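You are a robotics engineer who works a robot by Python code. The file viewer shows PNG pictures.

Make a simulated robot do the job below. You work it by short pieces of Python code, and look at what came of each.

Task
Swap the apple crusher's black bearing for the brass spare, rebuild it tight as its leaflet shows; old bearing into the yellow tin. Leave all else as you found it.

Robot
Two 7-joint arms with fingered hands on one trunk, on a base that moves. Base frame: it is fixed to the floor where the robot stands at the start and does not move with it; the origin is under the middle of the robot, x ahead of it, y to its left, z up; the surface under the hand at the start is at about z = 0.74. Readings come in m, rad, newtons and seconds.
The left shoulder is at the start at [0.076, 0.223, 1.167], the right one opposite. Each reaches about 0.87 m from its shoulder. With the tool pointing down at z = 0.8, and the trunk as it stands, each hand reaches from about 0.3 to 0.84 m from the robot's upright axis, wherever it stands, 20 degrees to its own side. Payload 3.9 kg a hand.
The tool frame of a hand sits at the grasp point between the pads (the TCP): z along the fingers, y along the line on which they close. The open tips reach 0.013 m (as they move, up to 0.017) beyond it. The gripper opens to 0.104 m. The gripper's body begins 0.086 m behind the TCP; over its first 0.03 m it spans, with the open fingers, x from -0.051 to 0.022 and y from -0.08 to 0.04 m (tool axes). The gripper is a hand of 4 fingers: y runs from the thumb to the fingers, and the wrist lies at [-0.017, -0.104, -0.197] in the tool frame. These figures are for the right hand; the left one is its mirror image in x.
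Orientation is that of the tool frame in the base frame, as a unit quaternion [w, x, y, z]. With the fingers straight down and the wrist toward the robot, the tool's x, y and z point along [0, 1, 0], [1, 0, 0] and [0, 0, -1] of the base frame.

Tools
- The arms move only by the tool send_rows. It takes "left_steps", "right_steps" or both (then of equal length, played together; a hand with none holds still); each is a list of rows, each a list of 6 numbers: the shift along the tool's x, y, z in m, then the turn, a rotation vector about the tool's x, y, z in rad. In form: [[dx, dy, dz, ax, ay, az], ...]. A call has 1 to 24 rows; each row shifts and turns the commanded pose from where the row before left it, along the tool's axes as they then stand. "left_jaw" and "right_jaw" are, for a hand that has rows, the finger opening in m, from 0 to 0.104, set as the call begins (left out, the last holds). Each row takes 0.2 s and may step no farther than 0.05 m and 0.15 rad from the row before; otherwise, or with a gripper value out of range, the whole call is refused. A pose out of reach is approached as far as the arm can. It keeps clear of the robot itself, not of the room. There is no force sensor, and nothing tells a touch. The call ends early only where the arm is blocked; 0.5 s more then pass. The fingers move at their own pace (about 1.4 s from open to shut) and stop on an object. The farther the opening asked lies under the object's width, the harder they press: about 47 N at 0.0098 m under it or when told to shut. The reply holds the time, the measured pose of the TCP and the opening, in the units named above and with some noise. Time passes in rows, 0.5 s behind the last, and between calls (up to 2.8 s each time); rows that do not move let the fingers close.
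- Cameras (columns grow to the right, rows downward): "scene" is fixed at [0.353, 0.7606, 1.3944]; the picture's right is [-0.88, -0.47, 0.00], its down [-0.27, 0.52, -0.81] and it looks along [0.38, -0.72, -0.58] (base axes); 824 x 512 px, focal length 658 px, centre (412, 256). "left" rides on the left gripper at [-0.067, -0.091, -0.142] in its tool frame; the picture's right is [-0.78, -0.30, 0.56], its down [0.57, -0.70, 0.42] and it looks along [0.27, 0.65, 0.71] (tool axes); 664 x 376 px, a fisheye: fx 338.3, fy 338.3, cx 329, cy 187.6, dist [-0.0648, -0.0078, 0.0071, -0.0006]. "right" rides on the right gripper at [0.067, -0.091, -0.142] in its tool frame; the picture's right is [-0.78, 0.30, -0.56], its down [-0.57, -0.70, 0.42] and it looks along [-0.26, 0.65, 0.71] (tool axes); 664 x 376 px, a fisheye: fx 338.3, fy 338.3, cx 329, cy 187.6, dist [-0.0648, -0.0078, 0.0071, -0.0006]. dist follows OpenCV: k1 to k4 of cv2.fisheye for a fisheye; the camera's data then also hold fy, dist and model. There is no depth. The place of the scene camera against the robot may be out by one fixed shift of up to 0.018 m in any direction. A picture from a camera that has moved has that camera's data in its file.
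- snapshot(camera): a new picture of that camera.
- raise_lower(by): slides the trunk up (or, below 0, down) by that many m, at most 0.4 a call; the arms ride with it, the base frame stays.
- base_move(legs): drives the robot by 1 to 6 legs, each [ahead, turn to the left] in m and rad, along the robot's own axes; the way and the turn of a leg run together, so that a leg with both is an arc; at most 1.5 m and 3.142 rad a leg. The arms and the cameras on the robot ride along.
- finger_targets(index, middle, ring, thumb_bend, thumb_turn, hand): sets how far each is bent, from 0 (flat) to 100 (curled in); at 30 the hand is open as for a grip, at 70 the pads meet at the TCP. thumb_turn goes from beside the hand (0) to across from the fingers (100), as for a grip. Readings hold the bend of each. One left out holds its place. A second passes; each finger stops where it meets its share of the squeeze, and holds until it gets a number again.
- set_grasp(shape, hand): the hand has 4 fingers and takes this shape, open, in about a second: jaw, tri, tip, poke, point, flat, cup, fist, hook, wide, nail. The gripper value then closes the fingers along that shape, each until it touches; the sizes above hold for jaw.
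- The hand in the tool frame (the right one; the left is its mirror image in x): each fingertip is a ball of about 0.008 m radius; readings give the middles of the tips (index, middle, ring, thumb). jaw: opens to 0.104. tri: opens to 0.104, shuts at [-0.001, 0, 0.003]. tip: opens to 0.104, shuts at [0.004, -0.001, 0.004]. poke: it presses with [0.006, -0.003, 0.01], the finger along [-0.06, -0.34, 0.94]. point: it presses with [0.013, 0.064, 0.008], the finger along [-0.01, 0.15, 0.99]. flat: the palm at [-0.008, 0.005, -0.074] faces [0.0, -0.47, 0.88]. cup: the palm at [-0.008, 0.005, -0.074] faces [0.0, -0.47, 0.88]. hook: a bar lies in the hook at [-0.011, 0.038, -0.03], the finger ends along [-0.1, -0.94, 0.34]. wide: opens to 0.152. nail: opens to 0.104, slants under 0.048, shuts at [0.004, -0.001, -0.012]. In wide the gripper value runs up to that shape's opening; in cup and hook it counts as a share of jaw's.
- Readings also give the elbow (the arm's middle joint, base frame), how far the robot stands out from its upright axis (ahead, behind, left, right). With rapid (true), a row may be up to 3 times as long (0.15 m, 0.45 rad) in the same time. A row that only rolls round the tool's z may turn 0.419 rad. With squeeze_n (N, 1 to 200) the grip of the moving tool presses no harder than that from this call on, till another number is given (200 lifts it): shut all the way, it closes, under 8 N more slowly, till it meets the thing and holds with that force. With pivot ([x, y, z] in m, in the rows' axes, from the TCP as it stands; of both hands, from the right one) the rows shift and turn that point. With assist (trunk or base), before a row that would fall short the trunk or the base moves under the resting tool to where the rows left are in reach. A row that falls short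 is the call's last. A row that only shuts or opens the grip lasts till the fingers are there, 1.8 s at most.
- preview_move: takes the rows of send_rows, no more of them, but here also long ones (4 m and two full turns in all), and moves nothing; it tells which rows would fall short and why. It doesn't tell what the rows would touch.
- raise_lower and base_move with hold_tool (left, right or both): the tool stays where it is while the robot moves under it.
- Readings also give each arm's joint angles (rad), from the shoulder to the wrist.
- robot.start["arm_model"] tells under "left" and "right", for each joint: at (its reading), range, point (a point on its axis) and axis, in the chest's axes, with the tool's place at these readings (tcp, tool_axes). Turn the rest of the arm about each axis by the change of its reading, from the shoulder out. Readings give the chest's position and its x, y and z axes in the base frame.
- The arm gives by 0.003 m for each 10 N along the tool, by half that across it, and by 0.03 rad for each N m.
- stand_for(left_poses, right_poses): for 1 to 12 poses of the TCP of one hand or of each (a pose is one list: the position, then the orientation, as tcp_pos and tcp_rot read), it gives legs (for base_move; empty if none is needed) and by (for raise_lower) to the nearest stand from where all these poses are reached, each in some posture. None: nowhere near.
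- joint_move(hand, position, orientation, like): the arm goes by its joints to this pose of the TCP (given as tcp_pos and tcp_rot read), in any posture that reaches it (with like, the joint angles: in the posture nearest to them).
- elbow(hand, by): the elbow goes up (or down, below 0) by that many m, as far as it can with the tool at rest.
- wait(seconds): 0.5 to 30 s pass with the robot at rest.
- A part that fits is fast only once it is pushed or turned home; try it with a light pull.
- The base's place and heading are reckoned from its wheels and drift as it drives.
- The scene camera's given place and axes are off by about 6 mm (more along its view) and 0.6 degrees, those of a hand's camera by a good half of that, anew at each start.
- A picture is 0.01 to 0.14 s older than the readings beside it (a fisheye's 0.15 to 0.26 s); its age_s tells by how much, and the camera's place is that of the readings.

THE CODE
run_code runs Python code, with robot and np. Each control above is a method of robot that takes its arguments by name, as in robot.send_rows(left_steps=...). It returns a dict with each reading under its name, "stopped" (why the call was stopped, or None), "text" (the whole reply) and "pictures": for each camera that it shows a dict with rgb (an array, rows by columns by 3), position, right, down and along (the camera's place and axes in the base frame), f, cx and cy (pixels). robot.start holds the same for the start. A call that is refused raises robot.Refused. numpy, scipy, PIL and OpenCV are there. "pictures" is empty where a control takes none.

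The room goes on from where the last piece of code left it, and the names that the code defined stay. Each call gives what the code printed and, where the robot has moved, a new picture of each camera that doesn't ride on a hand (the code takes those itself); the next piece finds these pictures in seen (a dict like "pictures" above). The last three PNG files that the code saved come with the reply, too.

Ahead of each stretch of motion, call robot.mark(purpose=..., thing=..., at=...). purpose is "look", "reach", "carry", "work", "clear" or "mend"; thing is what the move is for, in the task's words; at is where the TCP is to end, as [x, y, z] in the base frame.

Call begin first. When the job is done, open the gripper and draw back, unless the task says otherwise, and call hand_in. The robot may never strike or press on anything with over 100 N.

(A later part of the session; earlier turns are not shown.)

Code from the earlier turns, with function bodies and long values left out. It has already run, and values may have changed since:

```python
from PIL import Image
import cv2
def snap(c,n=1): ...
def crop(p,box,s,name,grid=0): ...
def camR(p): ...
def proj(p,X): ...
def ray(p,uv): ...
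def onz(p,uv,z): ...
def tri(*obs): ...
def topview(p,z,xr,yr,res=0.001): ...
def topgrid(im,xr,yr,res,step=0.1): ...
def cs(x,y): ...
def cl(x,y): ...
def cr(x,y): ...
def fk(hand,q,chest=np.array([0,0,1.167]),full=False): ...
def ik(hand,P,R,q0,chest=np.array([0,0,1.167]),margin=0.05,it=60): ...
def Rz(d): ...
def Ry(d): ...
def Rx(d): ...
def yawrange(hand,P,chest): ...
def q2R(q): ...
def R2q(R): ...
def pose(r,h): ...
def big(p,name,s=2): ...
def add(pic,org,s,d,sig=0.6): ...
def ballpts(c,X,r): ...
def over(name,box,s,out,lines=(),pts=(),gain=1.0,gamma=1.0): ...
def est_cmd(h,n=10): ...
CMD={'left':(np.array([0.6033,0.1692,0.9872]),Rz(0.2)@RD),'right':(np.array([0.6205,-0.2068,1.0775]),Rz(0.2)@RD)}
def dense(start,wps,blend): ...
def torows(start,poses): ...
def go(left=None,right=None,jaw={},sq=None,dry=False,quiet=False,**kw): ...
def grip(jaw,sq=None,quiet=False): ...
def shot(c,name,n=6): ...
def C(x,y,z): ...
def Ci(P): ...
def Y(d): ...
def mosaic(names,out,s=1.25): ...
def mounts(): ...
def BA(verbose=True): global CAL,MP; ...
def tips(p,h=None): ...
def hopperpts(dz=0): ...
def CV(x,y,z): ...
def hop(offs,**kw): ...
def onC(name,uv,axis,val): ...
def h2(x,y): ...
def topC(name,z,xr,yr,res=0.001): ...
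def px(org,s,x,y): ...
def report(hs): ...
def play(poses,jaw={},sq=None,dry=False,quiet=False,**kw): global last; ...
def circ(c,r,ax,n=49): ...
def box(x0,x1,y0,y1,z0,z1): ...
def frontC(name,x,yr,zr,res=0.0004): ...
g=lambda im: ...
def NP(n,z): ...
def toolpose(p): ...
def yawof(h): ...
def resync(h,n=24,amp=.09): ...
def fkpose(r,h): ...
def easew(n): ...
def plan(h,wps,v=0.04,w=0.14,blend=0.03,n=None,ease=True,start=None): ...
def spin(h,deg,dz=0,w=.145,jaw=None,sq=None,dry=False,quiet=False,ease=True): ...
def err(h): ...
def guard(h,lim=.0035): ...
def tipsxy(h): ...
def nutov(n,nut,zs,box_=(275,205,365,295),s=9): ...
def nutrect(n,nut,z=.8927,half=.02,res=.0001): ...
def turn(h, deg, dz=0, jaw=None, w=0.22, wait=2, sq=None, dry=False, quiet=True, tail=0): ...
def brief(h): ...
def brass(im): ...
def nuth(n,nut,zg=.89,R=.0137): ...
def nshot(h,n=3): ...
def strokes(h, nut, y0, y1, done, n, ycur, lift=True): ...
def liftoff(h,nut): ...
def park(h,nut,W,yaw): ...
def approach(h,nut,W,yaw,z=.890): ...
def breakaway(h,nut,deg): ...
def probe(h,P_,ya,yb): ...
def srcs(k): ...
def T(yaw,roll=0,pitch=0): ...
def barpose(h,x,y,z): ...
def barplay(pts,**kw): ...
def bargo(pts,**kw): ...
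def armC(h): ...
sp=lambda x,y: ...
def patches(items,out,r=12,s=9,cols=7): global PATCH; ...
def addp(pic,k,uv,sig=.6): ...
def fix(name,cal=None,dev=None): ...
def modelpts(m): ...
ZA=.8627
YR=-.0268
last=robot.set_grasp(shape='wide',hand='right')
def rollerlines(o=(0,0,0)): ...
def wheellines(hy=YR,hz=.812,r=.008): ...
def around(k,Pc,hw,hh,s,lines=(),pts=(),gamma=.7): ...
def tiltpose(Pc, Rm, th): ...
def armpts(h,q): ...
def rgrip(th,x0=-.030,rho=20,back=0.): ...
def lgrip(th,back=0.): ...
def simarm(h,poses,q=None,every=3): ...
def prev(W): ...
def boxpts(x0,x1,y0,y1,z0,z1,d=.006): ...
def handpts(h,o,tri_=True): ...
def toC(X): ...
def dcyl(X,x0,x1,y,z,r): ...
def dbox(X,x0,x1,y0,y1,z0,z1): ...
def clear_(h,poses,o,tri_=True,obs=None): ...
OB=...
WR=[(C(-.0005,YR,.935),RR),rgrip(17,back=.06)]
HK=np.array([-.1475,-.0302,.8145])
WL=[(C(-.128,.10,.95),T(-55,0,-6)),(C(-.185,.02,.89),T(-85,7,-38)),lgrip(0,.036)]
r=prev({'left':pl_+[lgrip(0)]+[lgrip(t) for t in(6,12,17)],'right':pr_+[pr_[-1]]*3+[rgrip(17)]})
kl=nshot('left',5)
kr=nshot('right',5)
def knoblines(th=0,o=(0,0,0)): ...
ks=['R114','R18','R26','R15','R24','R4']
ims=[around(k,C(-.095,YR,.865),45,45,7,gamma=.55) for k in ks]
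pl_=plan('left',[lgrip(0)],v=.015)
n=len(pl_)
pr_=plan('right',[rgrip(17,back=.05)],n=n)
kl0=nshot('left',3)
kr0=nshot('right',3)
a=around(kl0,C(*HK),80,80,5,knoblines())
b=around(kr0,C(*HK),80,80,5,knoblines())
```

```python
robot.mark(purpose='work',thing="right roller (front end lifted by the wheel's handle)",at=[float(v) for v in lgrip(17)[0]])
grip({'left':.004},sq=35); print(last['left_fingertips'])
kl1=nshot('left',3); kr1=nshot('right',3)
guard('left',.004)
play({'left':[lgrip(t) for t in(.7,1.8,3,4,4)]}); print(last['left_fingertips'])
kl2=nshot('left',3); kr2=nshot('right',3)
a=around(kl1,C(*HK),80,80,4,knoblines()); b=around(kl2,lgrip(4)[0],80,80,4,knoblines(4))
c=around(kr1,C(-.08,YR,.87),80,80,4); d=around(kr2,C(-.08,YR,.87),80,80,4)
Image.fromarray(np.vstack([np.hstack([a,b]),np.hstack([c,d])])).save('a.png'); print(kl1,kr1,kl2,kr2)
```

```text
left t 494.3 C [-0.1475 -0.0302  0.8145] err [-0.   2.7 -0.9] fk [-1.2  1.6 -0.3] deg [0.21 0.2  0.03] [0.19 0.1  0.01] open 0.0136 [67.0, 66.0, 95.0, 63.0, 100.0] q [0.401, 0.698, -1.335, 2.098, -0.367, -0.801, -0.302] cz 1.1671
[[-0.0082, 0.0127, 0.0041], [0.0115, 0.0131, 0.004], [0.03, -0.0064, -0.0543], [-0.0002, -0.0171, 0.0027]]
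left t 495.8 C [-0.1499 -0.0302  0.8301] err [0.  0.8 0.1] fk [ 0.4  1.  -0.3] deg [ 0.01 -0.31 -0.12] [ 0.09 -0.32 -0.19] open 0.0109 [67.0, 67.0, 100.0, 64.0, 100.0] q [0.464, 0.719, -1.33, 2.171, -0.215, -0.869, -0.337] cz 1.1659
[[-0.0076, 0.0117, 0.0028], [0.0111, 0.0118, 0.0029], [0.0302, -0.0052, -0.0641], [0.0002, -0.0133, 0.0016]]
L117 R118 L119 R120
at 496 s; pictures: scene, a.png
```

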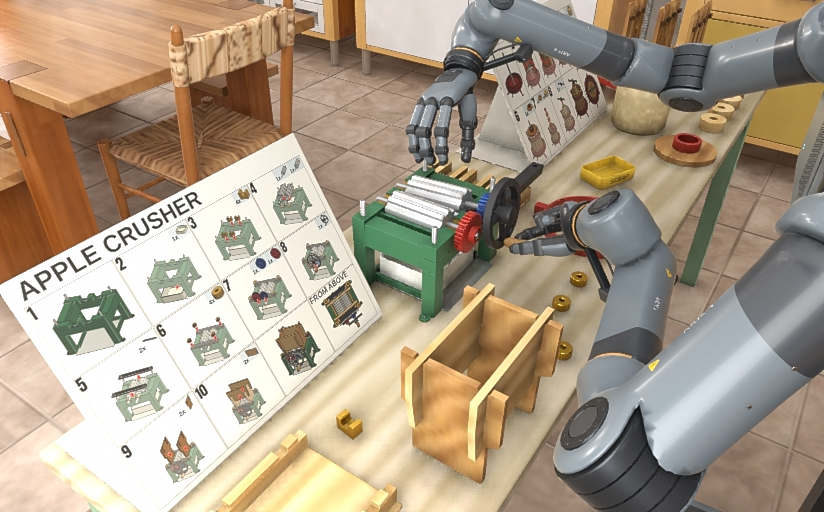

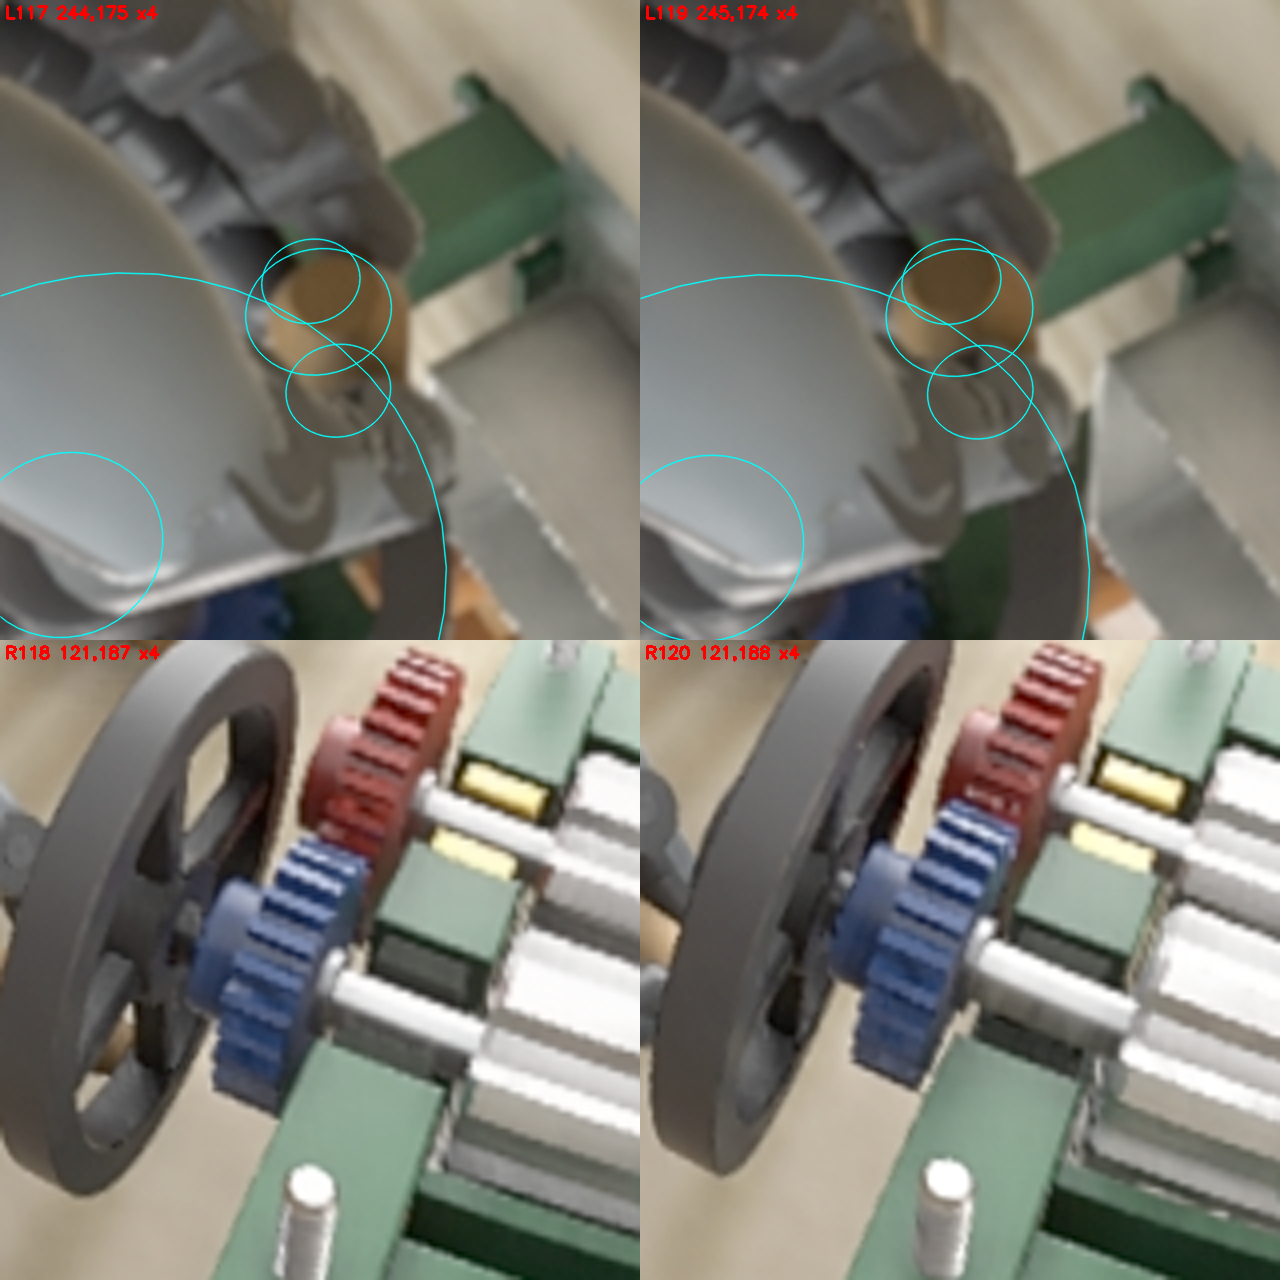

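```python
def asmlines(th=0,o=(0,0,0),wth=0,wo=(0,0,0),wyaw=0):
    L=[[Ci(p) for p in circ((x,YR,ZA),r_,0)] for x,r_ in((-.049,.025),(.049,.025),(-.080,.026),(-.091,.026))]
    L+=[[np.array([x,YR,ZA+s*.00625]) for x in np.linspace(-.08,-.049,5)] for s in(1,)]
    wc=np.array([-.113,YR,ZA])
    L+=[[wc+wo+Rz(wyaw)@Ry(wth)@(Ci(p)-wc) for p in circ((x,YR,ZA),r_,0)] for x,r_ in((-.108,.055),(-.118,.055))]
    return [[tiltpose(p,np.eye(3),th)[0]+CV(*o) for p in l] for l in L]
a=over(kr1,(90,160,290,350),4,None,asmlines(0),gamma=.7); b=over(kr2,(90,160,290,350),4,None,asmlines(4),gamma=.7)
shot('scene','S121',6)
c=around('S121',C(-.09,YR,.87),50,47,8,asmlines(4))[:760]; d=around(kl2,C(-.118,YR,.875),100,95,4,asmlines(4))
c=cv2.resize(c,(800,760))
Image.fromarray(np.vstack([np.hstack([a,b]),np.hstack([c,d])])).save('a.png')
```

```text
at 496 s; pictures: a.png
```

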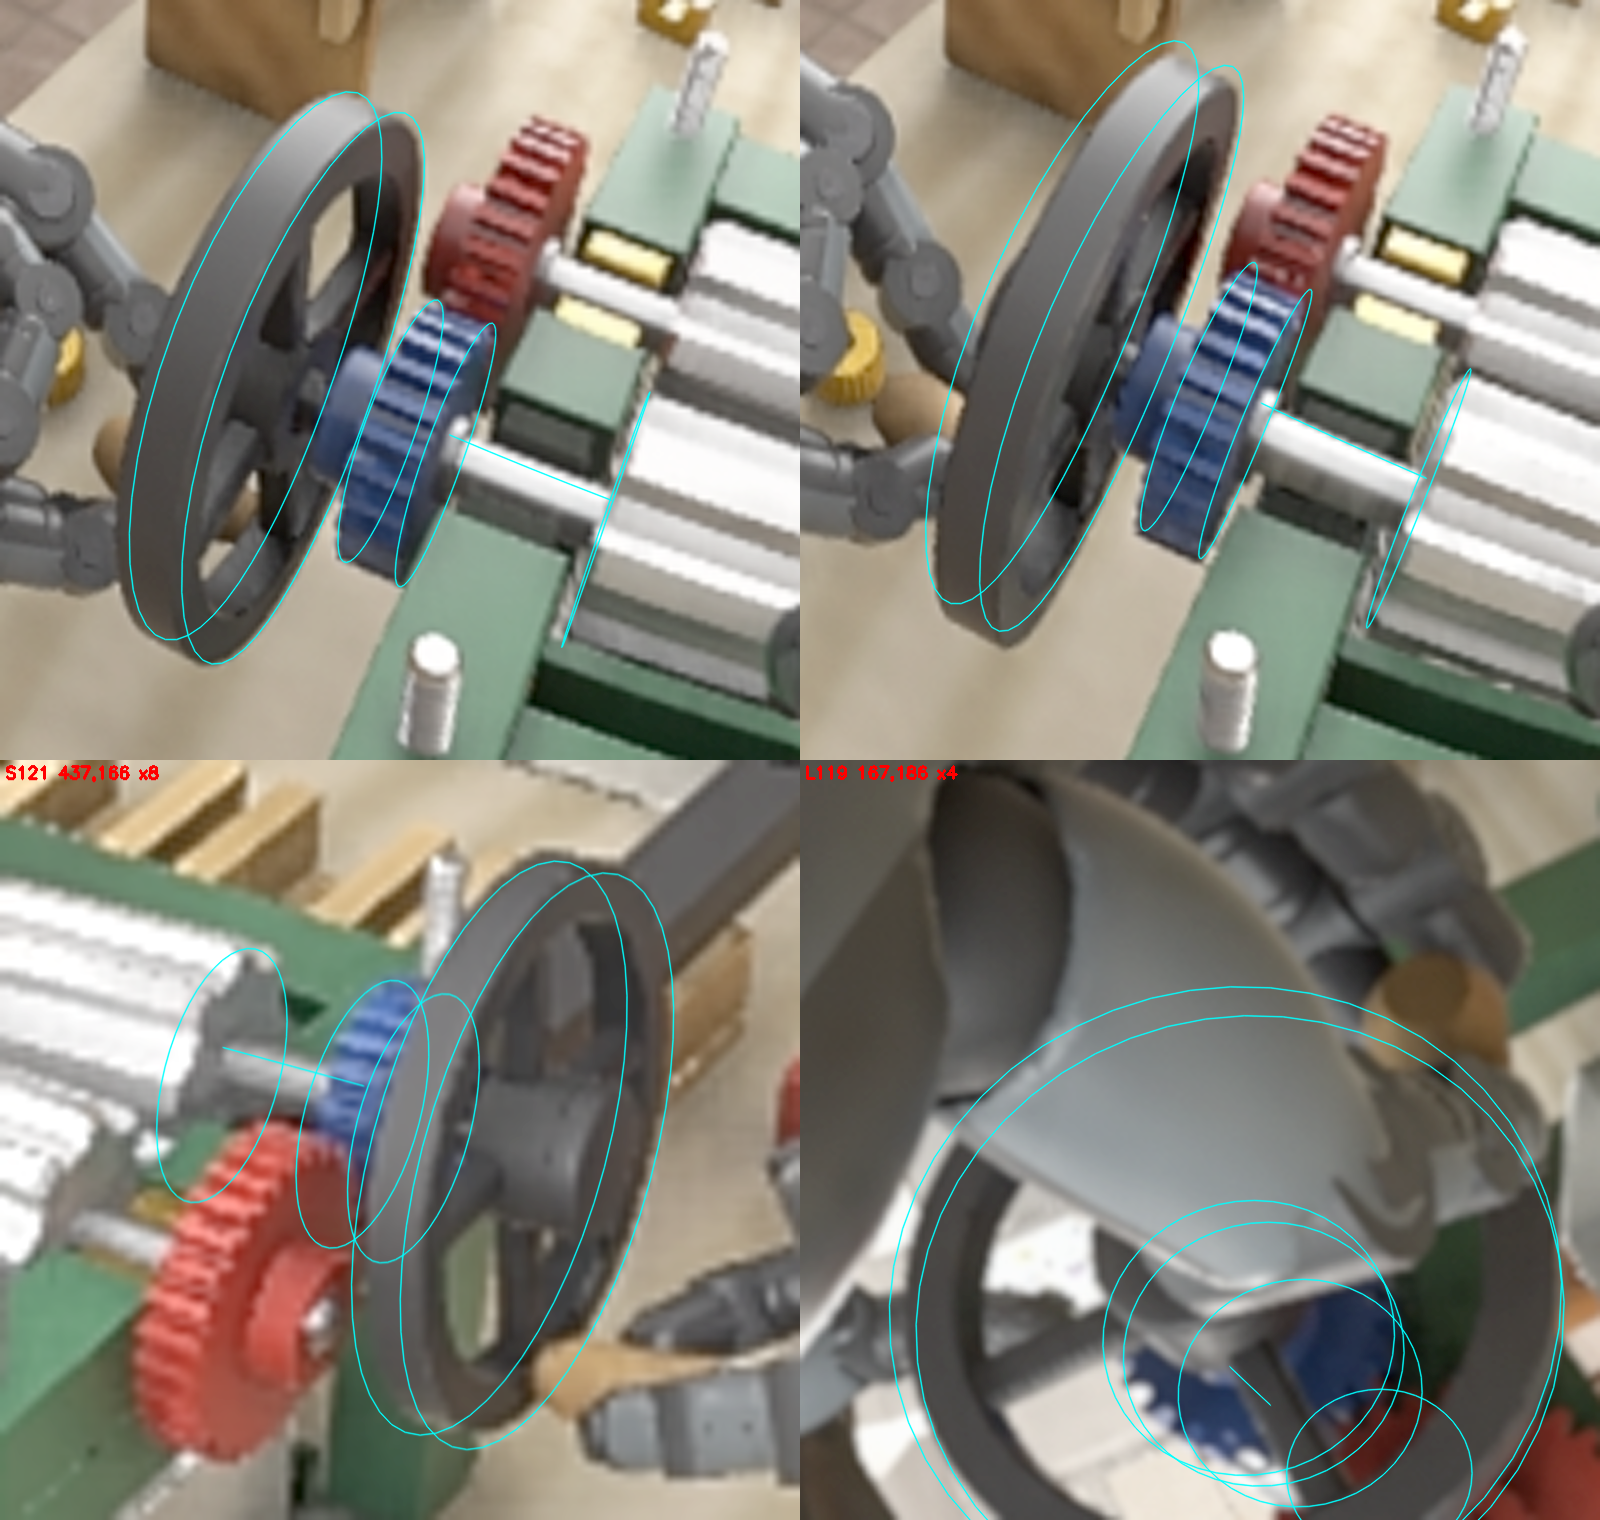

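```python
play({'left':[lgrip(t) for t in(4.8,6.2,8,10,12,14,15.7,17,17.6,17.6)]}); print(last['left_fingertips'])
kl3=nshot('left',3); kr3=nshot('right',4); shot('scene','S122',6)
a=over(kr3,(90,100,440,376),3,None,asmlines(17.3),gamma=.8)
c=around('S122',C(-.03,YR,.90),75,59,7,asmlines(17.3))
d=around(kl3,lgrip(17.6)[0],80,80,5,knoblines(17.6))
Image.fromarray(np.hstack([a[:826],c[:826]])).save('a.png'); Image.fromarray(d).save('b.png'); print(kl3,kr3)
```

```text
left t 498.1 C [-0.1498 -0.0302  0.8834] err [ 0.3 -0.6  0.3] fk [ 0.   0.  -0.3] deg [ 0.03  0.07 -0.13] [ 0.2   0.02 -0.1 ] open 0.0109 [67.0, 67.0, 100.0, 64.0, 100.0] q [0.675, 0.749, -1.216, 2.323, 0.332, -1.084, -0.386] cz 1.1659
[[-0.0076, 0.0117, 0.0028], [0.0111, 0.0118, 0.0029], [0.0305, -0.0036, -0.0636], [0.0002, -0.0133, 0.0016]]
L121 R122
at 498 s; pictures: scene, b.png
```

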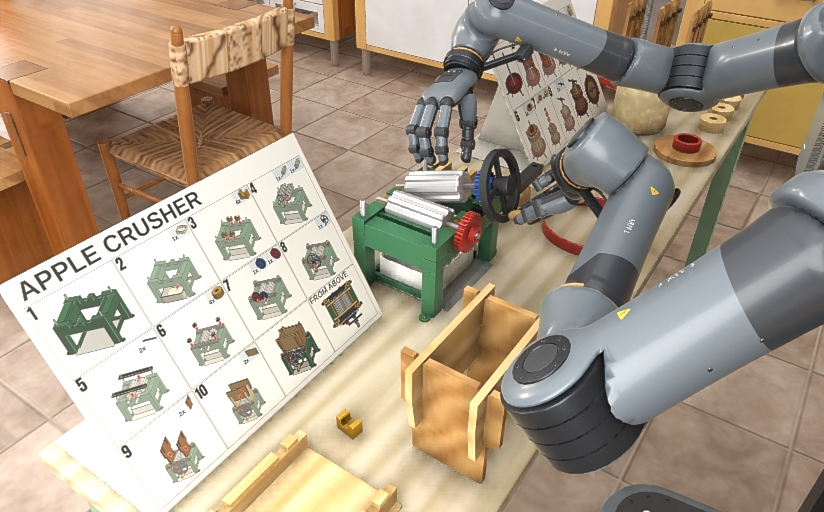

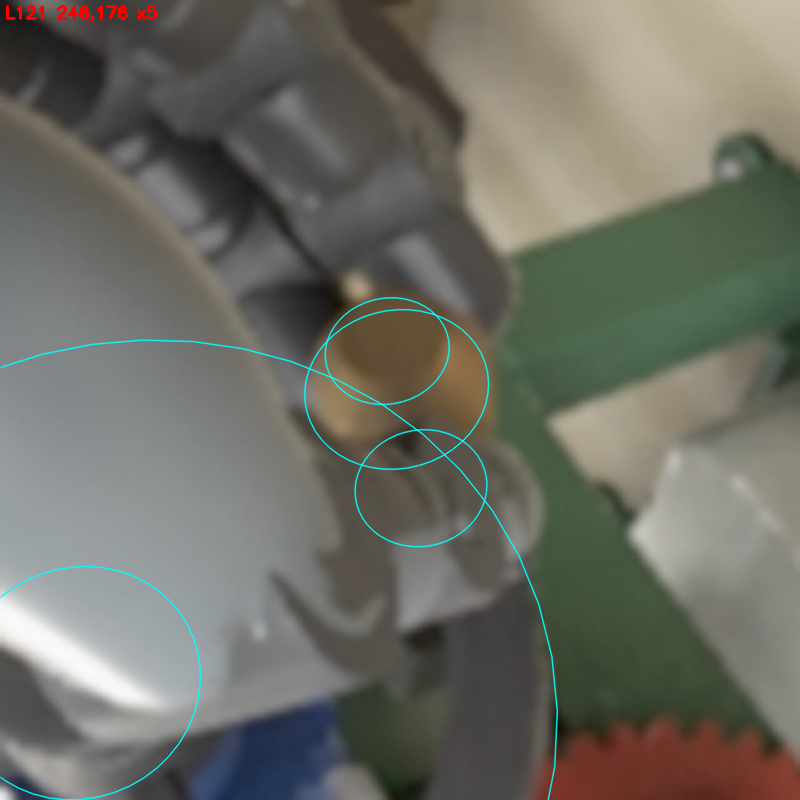

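```python
Image.fromarray(over(kr3,(90,100,440,376),4,None,asmlines(17.3),gamma=.8)).save('a.png'); Image.fromarray(c).save('b.png')
```

```text
at 498 s; pictures: a.png, b.png
```

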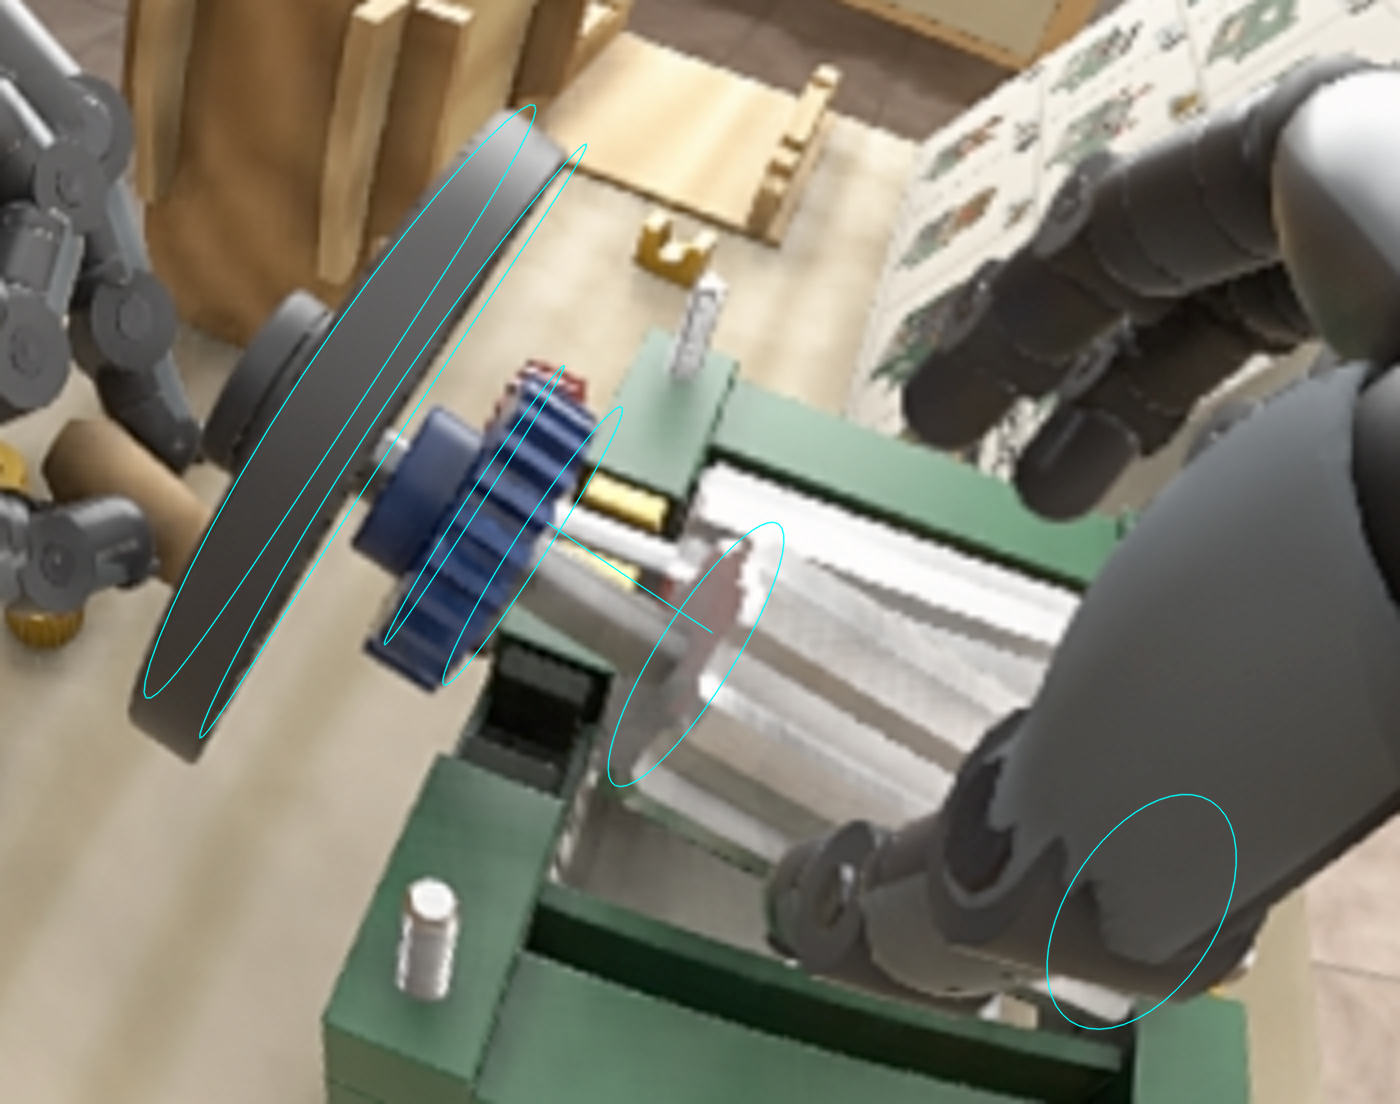

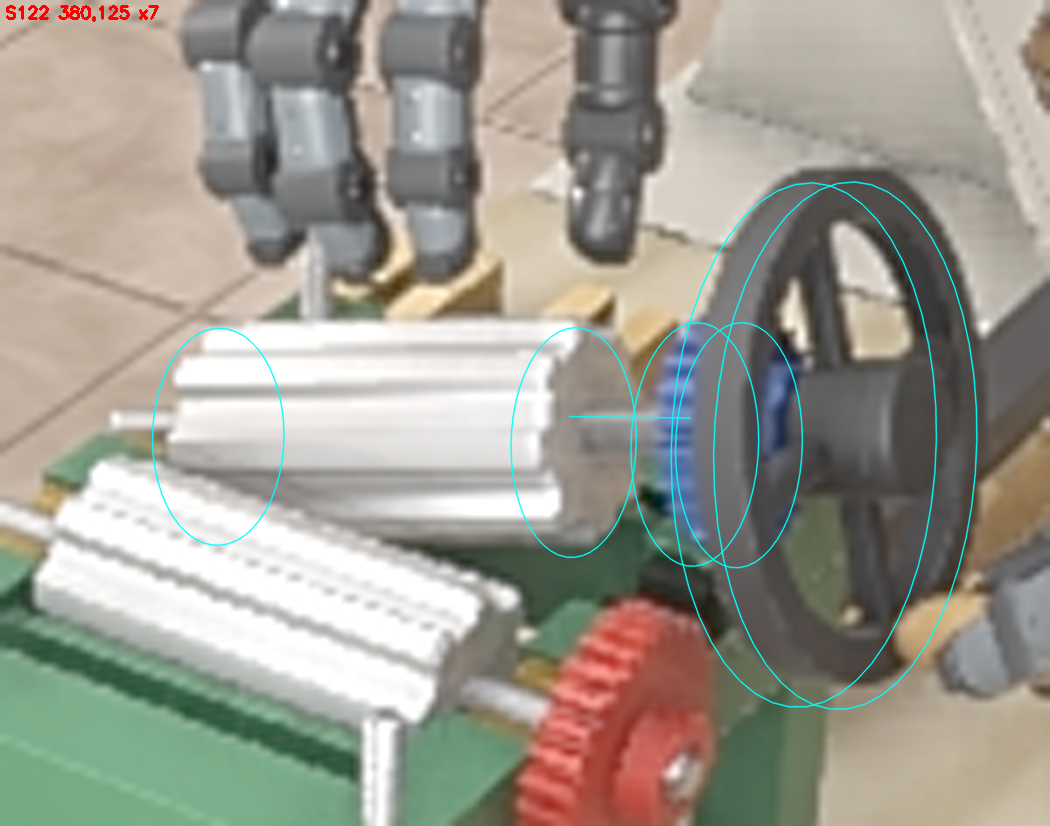

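```python
P_,R_=rgrip(17.3); RGP=(P_+CV(-.0014,-.0018,0),Rz(1)@R_)
robot.mark(purpose='reach',thing='right roller',at=[float(v) for v in RGP[0]])
pr_=plan('right',[(RGP[0]-.025*RGP[1][:,2],RGP[1]),RGP],v=.014,blend=.01)
play({'right':pr_+[pr_[-1]]}); print(last['right_fingertips']); report(['left'])
kr4=nshot('right',4); shot('scene','S123',6)
Image.fromarray(over(kr4,(90,60,440,340),4,None,asmlines(17.3,o=(-.0014,-.0018,0)),gamma=.8)).save('a.png')
Image.fromarray(around('S123',C(-.03,YR,.90),75,59,7)).save('b.png'); print(kr4)
```

```text
right t 499.5 C [-0.0248 -0.0286  0.8933] err [-0.1  0.5 -2.5] fk [-0.5 -0.5 -1.1] deg [ 0.02 -0.34  0.02] [-0.01 -0.31  0.08] open 0.0622 [46.0, 46.0, 46.0, 46.0, 99.0] q [0.698, 0.595, -0.443, 1.454, 1.754, -1.384, -0.771] cz 1.1676
[[0.0094, 0.0374, 0.0035], [-0.0099, 0.0385, 0.0039], [-0.0337, 0.0382, 0.0], [0.0002, -0.0401, 0.0022]]
left t 499.5 C [-0.1498 -0.0302  0.8834] err [ 0.3 -0.4  0.3] fk [0.1 0.2 1.4] deg [ 0.14  0.01 -0.1 ] [ 0.2  -0.04 -0.07] open 0.0109 [67.0, 67.0, 100.0, 64.0, 100.0] q [0.674, 0.749, -1.216, 2.323, 0.33, -1.084, -0.386] cz 1.1676
R123
at 500 s; pictures: scene, a.png, b.png
```

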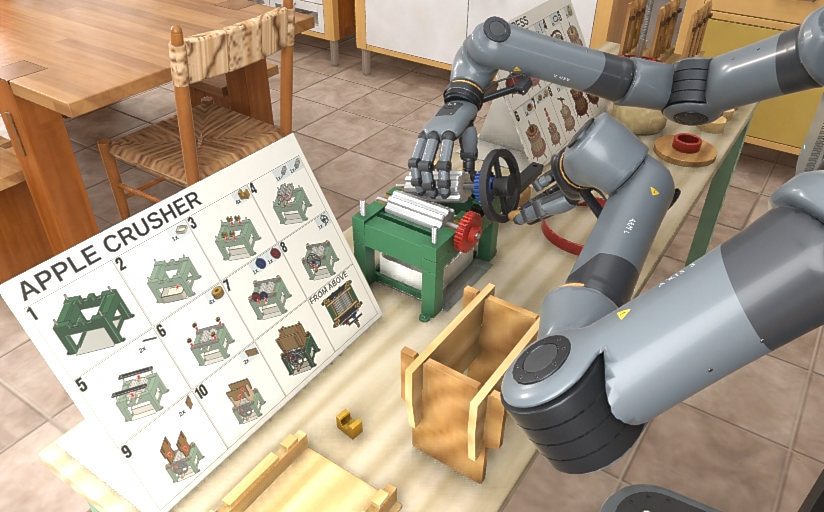

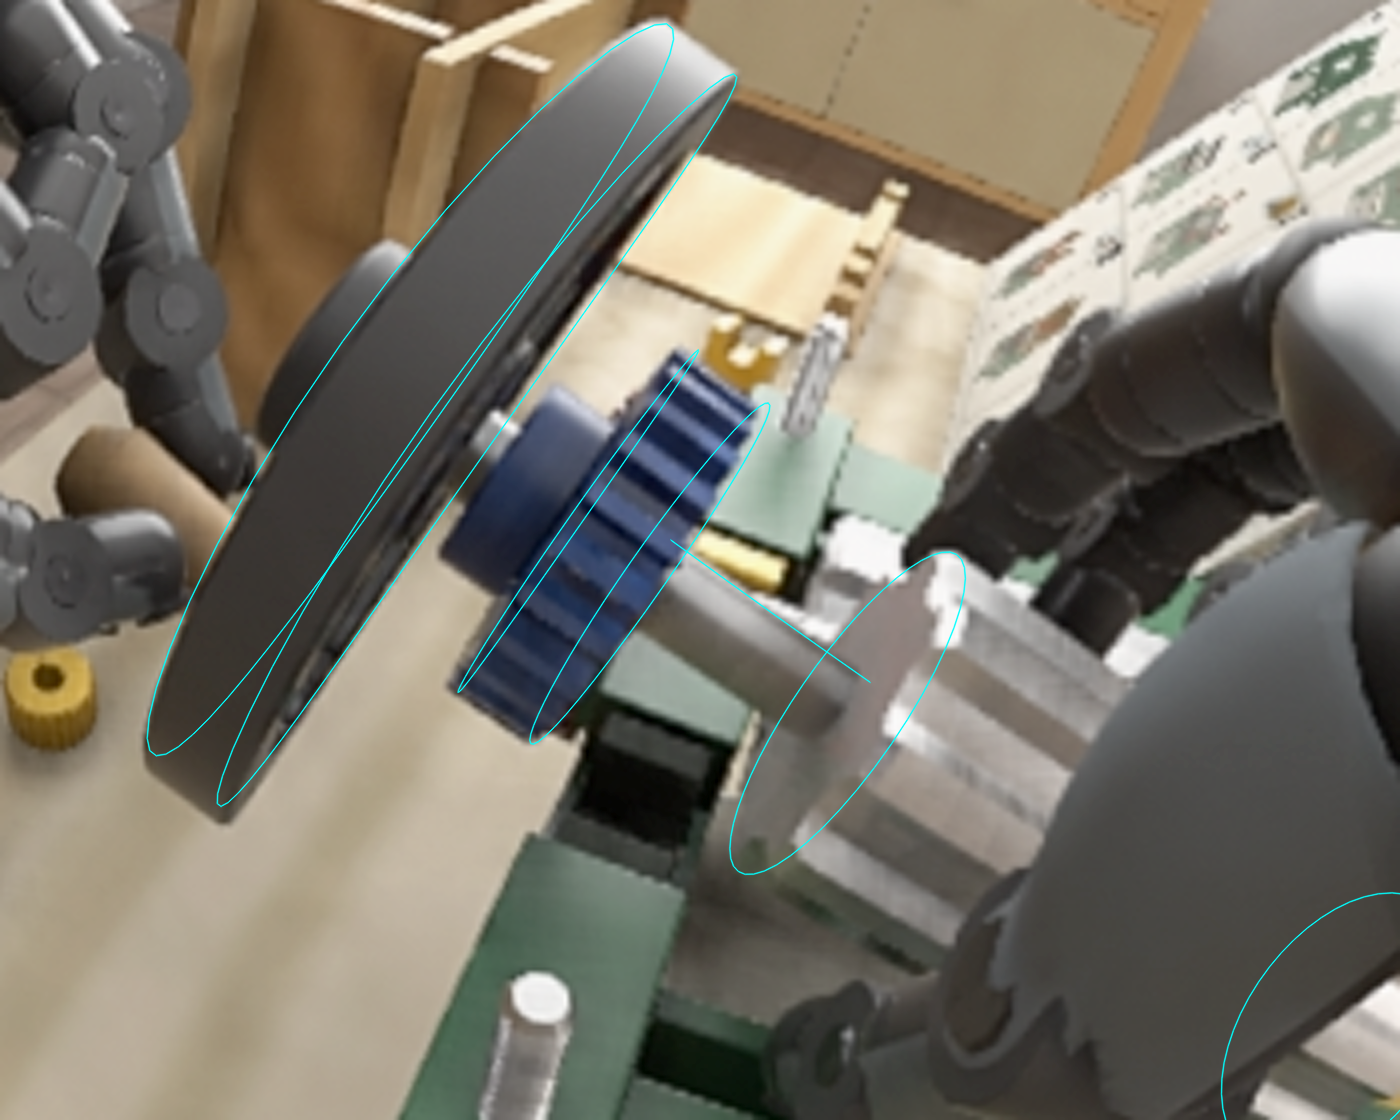

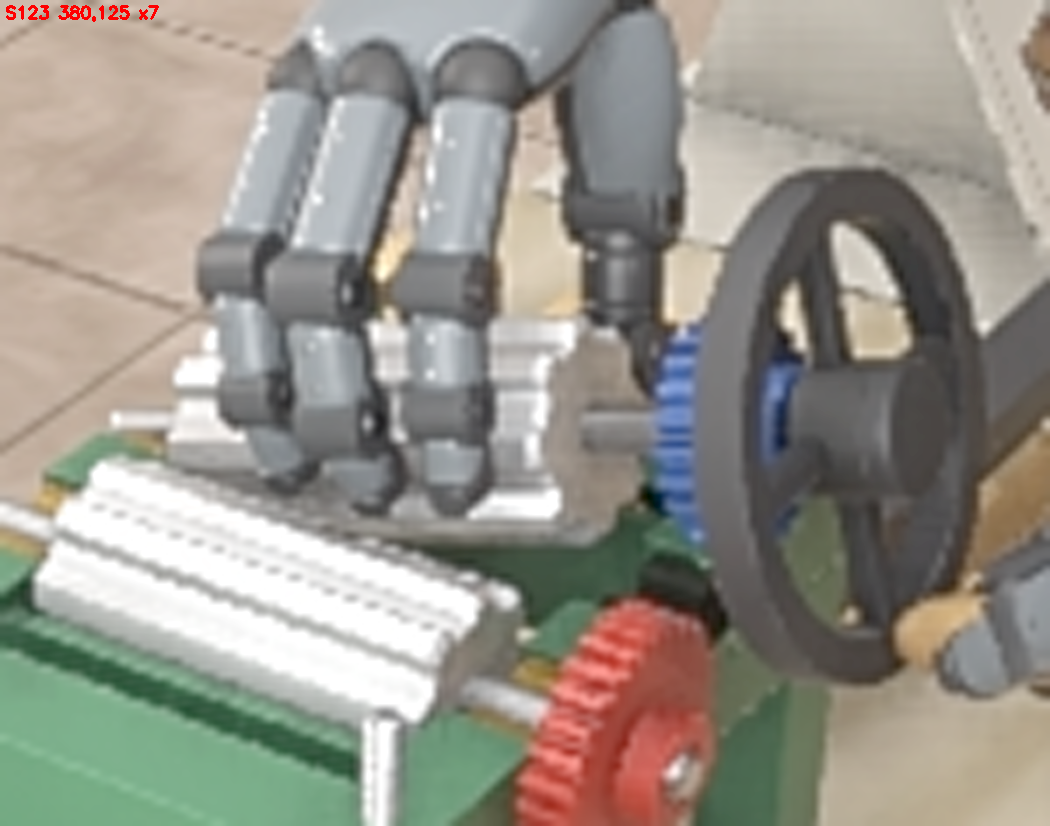

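```python
grip({'right':.034},sq=200); print(last['right_fingertips']); report(['left']); print(last['left_fingertips'])
kr5=nshot('right',4); kl5=nshot('left',3); shot('scene','S125',6)
Image.fromarray(over(kr5,(90,60,440,340),4,None,asmlines(17.3,o=(-.0014,-.0018,0)),gamma=.8)).save('a.png')
Image.fromarray(around('S125',C(-.03,YR,.90),75,59,7)).save('b.png'); print(kr5,kl5)
```

```text
right t 500.8 C [-0.0248 -0.0286  0.8933] err [-1.5  0.6 -3.6] fk [-1.   0.8 -1.6] deg [ 0.03 -0.36  0.13] [ 0.17 -0.5   0.23] open 0.0348 [54.0, 54.0, 53.0, 60.0, 100.0] q [0.696, 0.593, -0.443, 1.456, 1.754, -1.382, -0.775] cz 1.1675
[[0.0088, 0.0285, 0.0047], [-0.0116, 0.0288, 0.0038], [-0.0324, 0.0299, 0.0004], [0.0004, -0.0274, 0.0029]]
left t 500.8 C [-0.1498 -0.0302  0.8834] err [ 0.4 -0.4  0.8] fk [-0.3 -0.3  2.3] deg [ 0.04  0.02 -0.15] [ 0.09 -0.03 -0.16] open 0.0109 [67.0, 67.0, 100.0, 64.0, 100.0] q [0.675, 0.749, -1.215, 2.325, 0.332, -1.084, -0.386] cz 1.1675
[[-0.0076, 0.0117, 0.0028], [0.0111, 0.0118, 0.0029], [0.0305, -0.0036, -0.0636], [0.0002, -0.0133, 0.0016]]
R124 L125
at 501 s; pictures: scene, a.png, b.png
```

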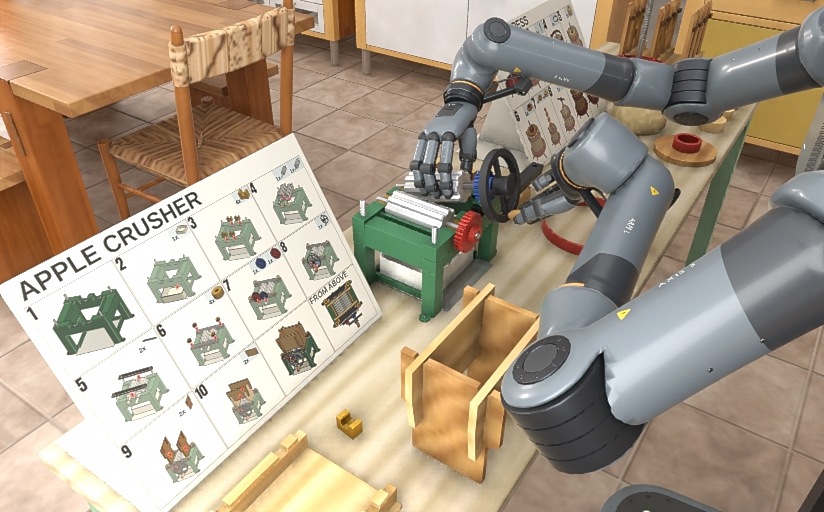

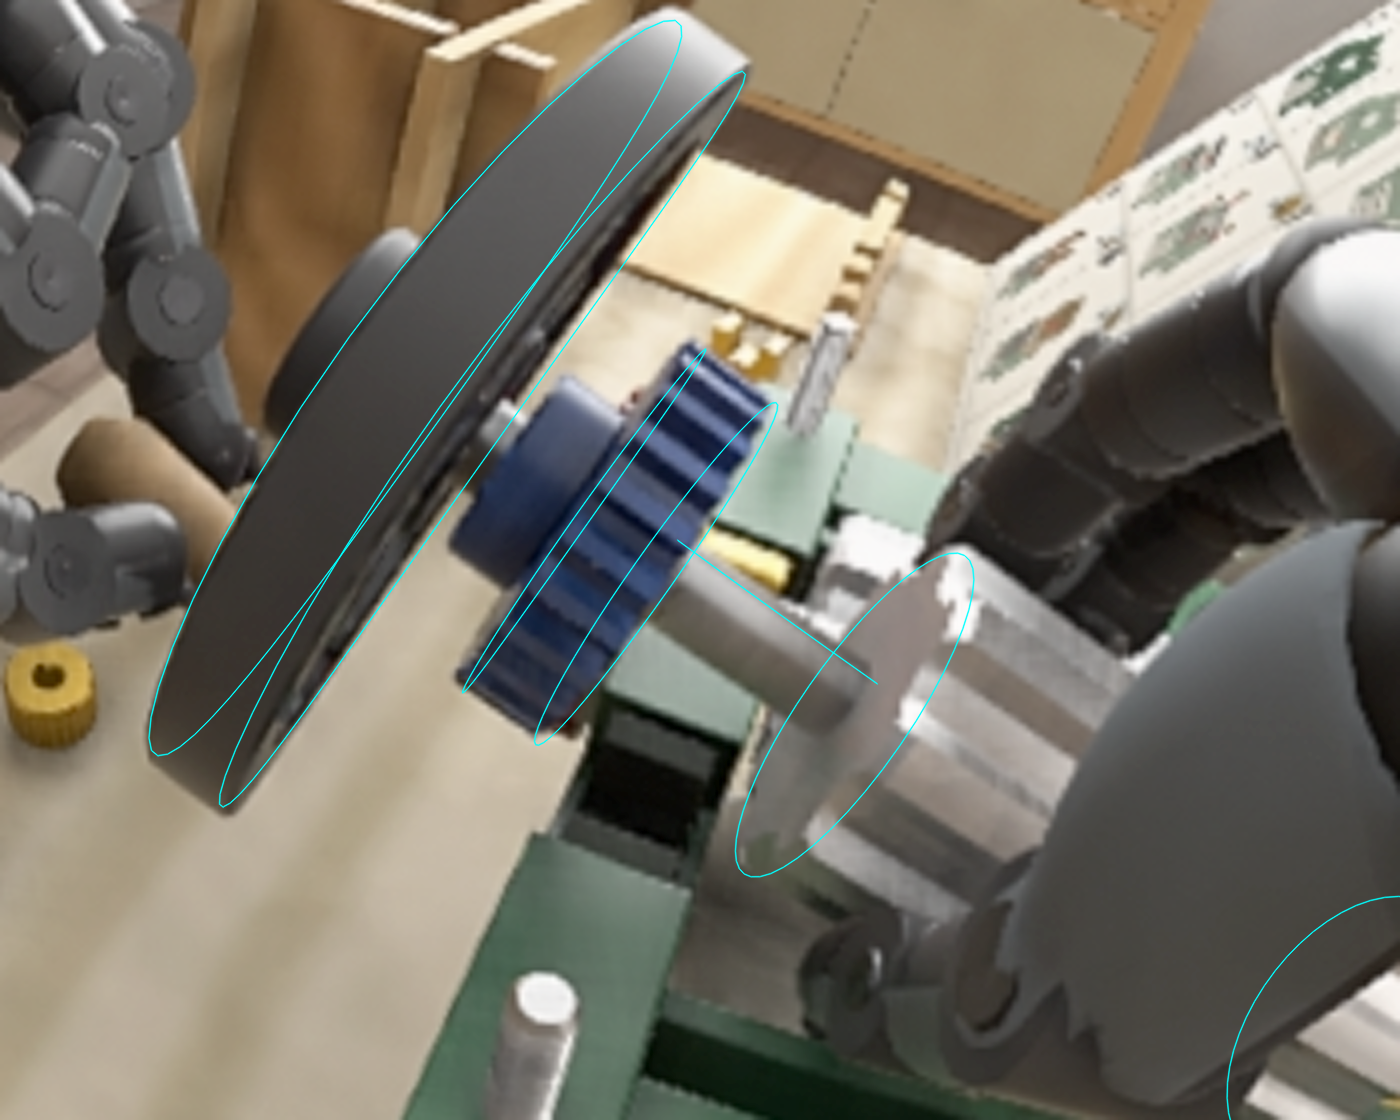

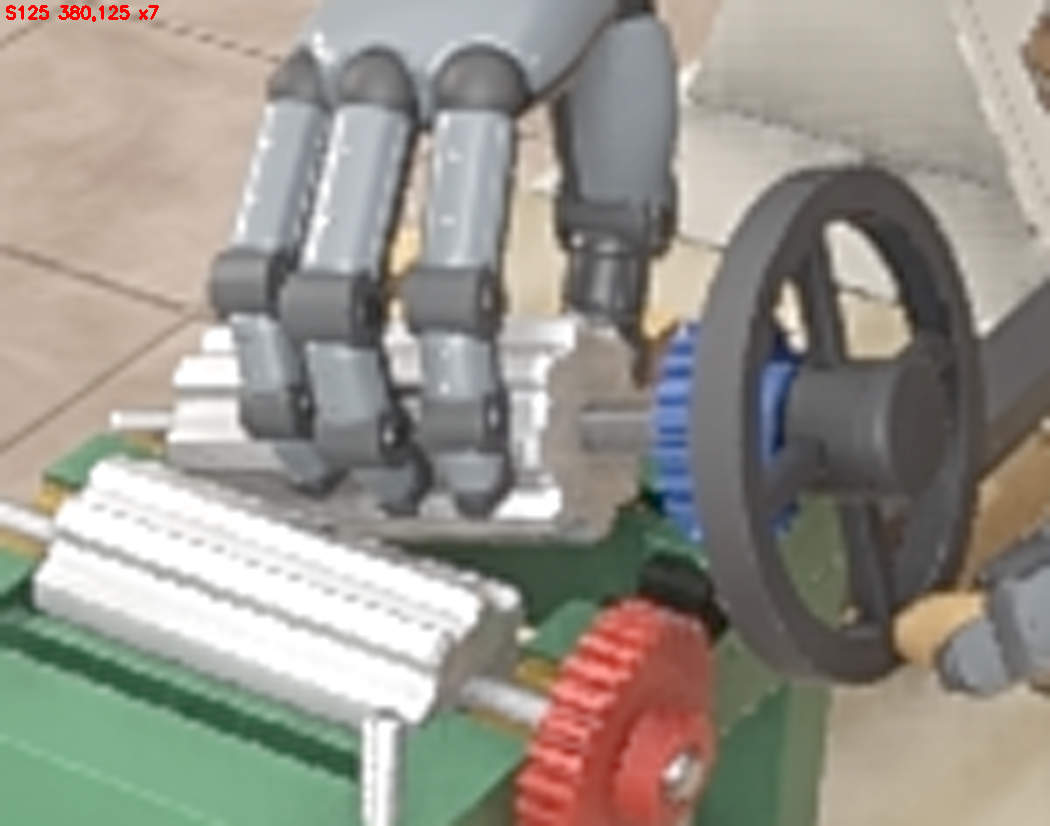

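```python
LH17=CMD['left']; RG17=CMD['right']
grip({'right':.026},quiet=True); print(last['right_opening'],last['right_fingertips'])
robot.mark(purpose='clear',thing="hand wheel's handle",at=[float(v) for v in lgrip(17.6,.035)[0]])
pl_=[CMD['left']]*2+plan('left',[lgrip(17.6,.035)],v=.02)
play({'left':pl_+[pl_[-1]]},jaw={'left':.036}); report(['right']); print(last['right_fingertips'])
kr6=nshot('right',4); kl6=nshot('left',3); shot('scene','S127',6)
Image.fromarray(over(kr6,(90,60,440,340),4,None,asmlines(17.3,o=(-.0014,-.0018,0)),gamma=.8)).save('a.png')
Image.fromarray(around('S127',C(-.03,YR,.90),75,59,7)).save('b.png'); print(kr6,kl6)
```

```text
0.0337 [[0.0088, 0.0285, 0.0047], [-0.0116, 0.0288, 0.0038], [-0.0324, 0.0299, 0.0004], [0.0004, -0.0274, 0.0029]]
left t 504.0 C [-0.174  -0.0337  0.9085] err [2.2 0.7 0.5] fk [ 1.6 -0.2  2.5] deg [0.2  0.03 0.06] [ 0.15 -0.02  0.04] open 0.0376 [56.0, 56.0, 95.0, 55.0, 100.0] q [0.689, 0.747, -1.208, 2.417, 0.333, -1.18, -0.349] cz 1.1675
right t 504.0 C [-0.0248 -0.0286  0.8933] err [-0.5  0.6 -4.6] fk [-1.2  0.7 -3. ] deg [ 0.06 -0.51  0.33] [ 0.04 -0.61  0.3 ] open 0.0337 [54.0, 54.0, 53.0, 60.0, 100.0] q [0.695, 0.593, -0.445, 1.456, 1.752, -1.381, -0.778] cz 1.1675
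[[0.0088, 0.0285, 0.0047], [-0.0116, 0.0288, 0.0038], [-0.0324, 0.0299, 0.0004], [0.0002, -0.0289, 0.0035]]
R126 L127
at 504 s; pictures: scene, a.png, b.png
```

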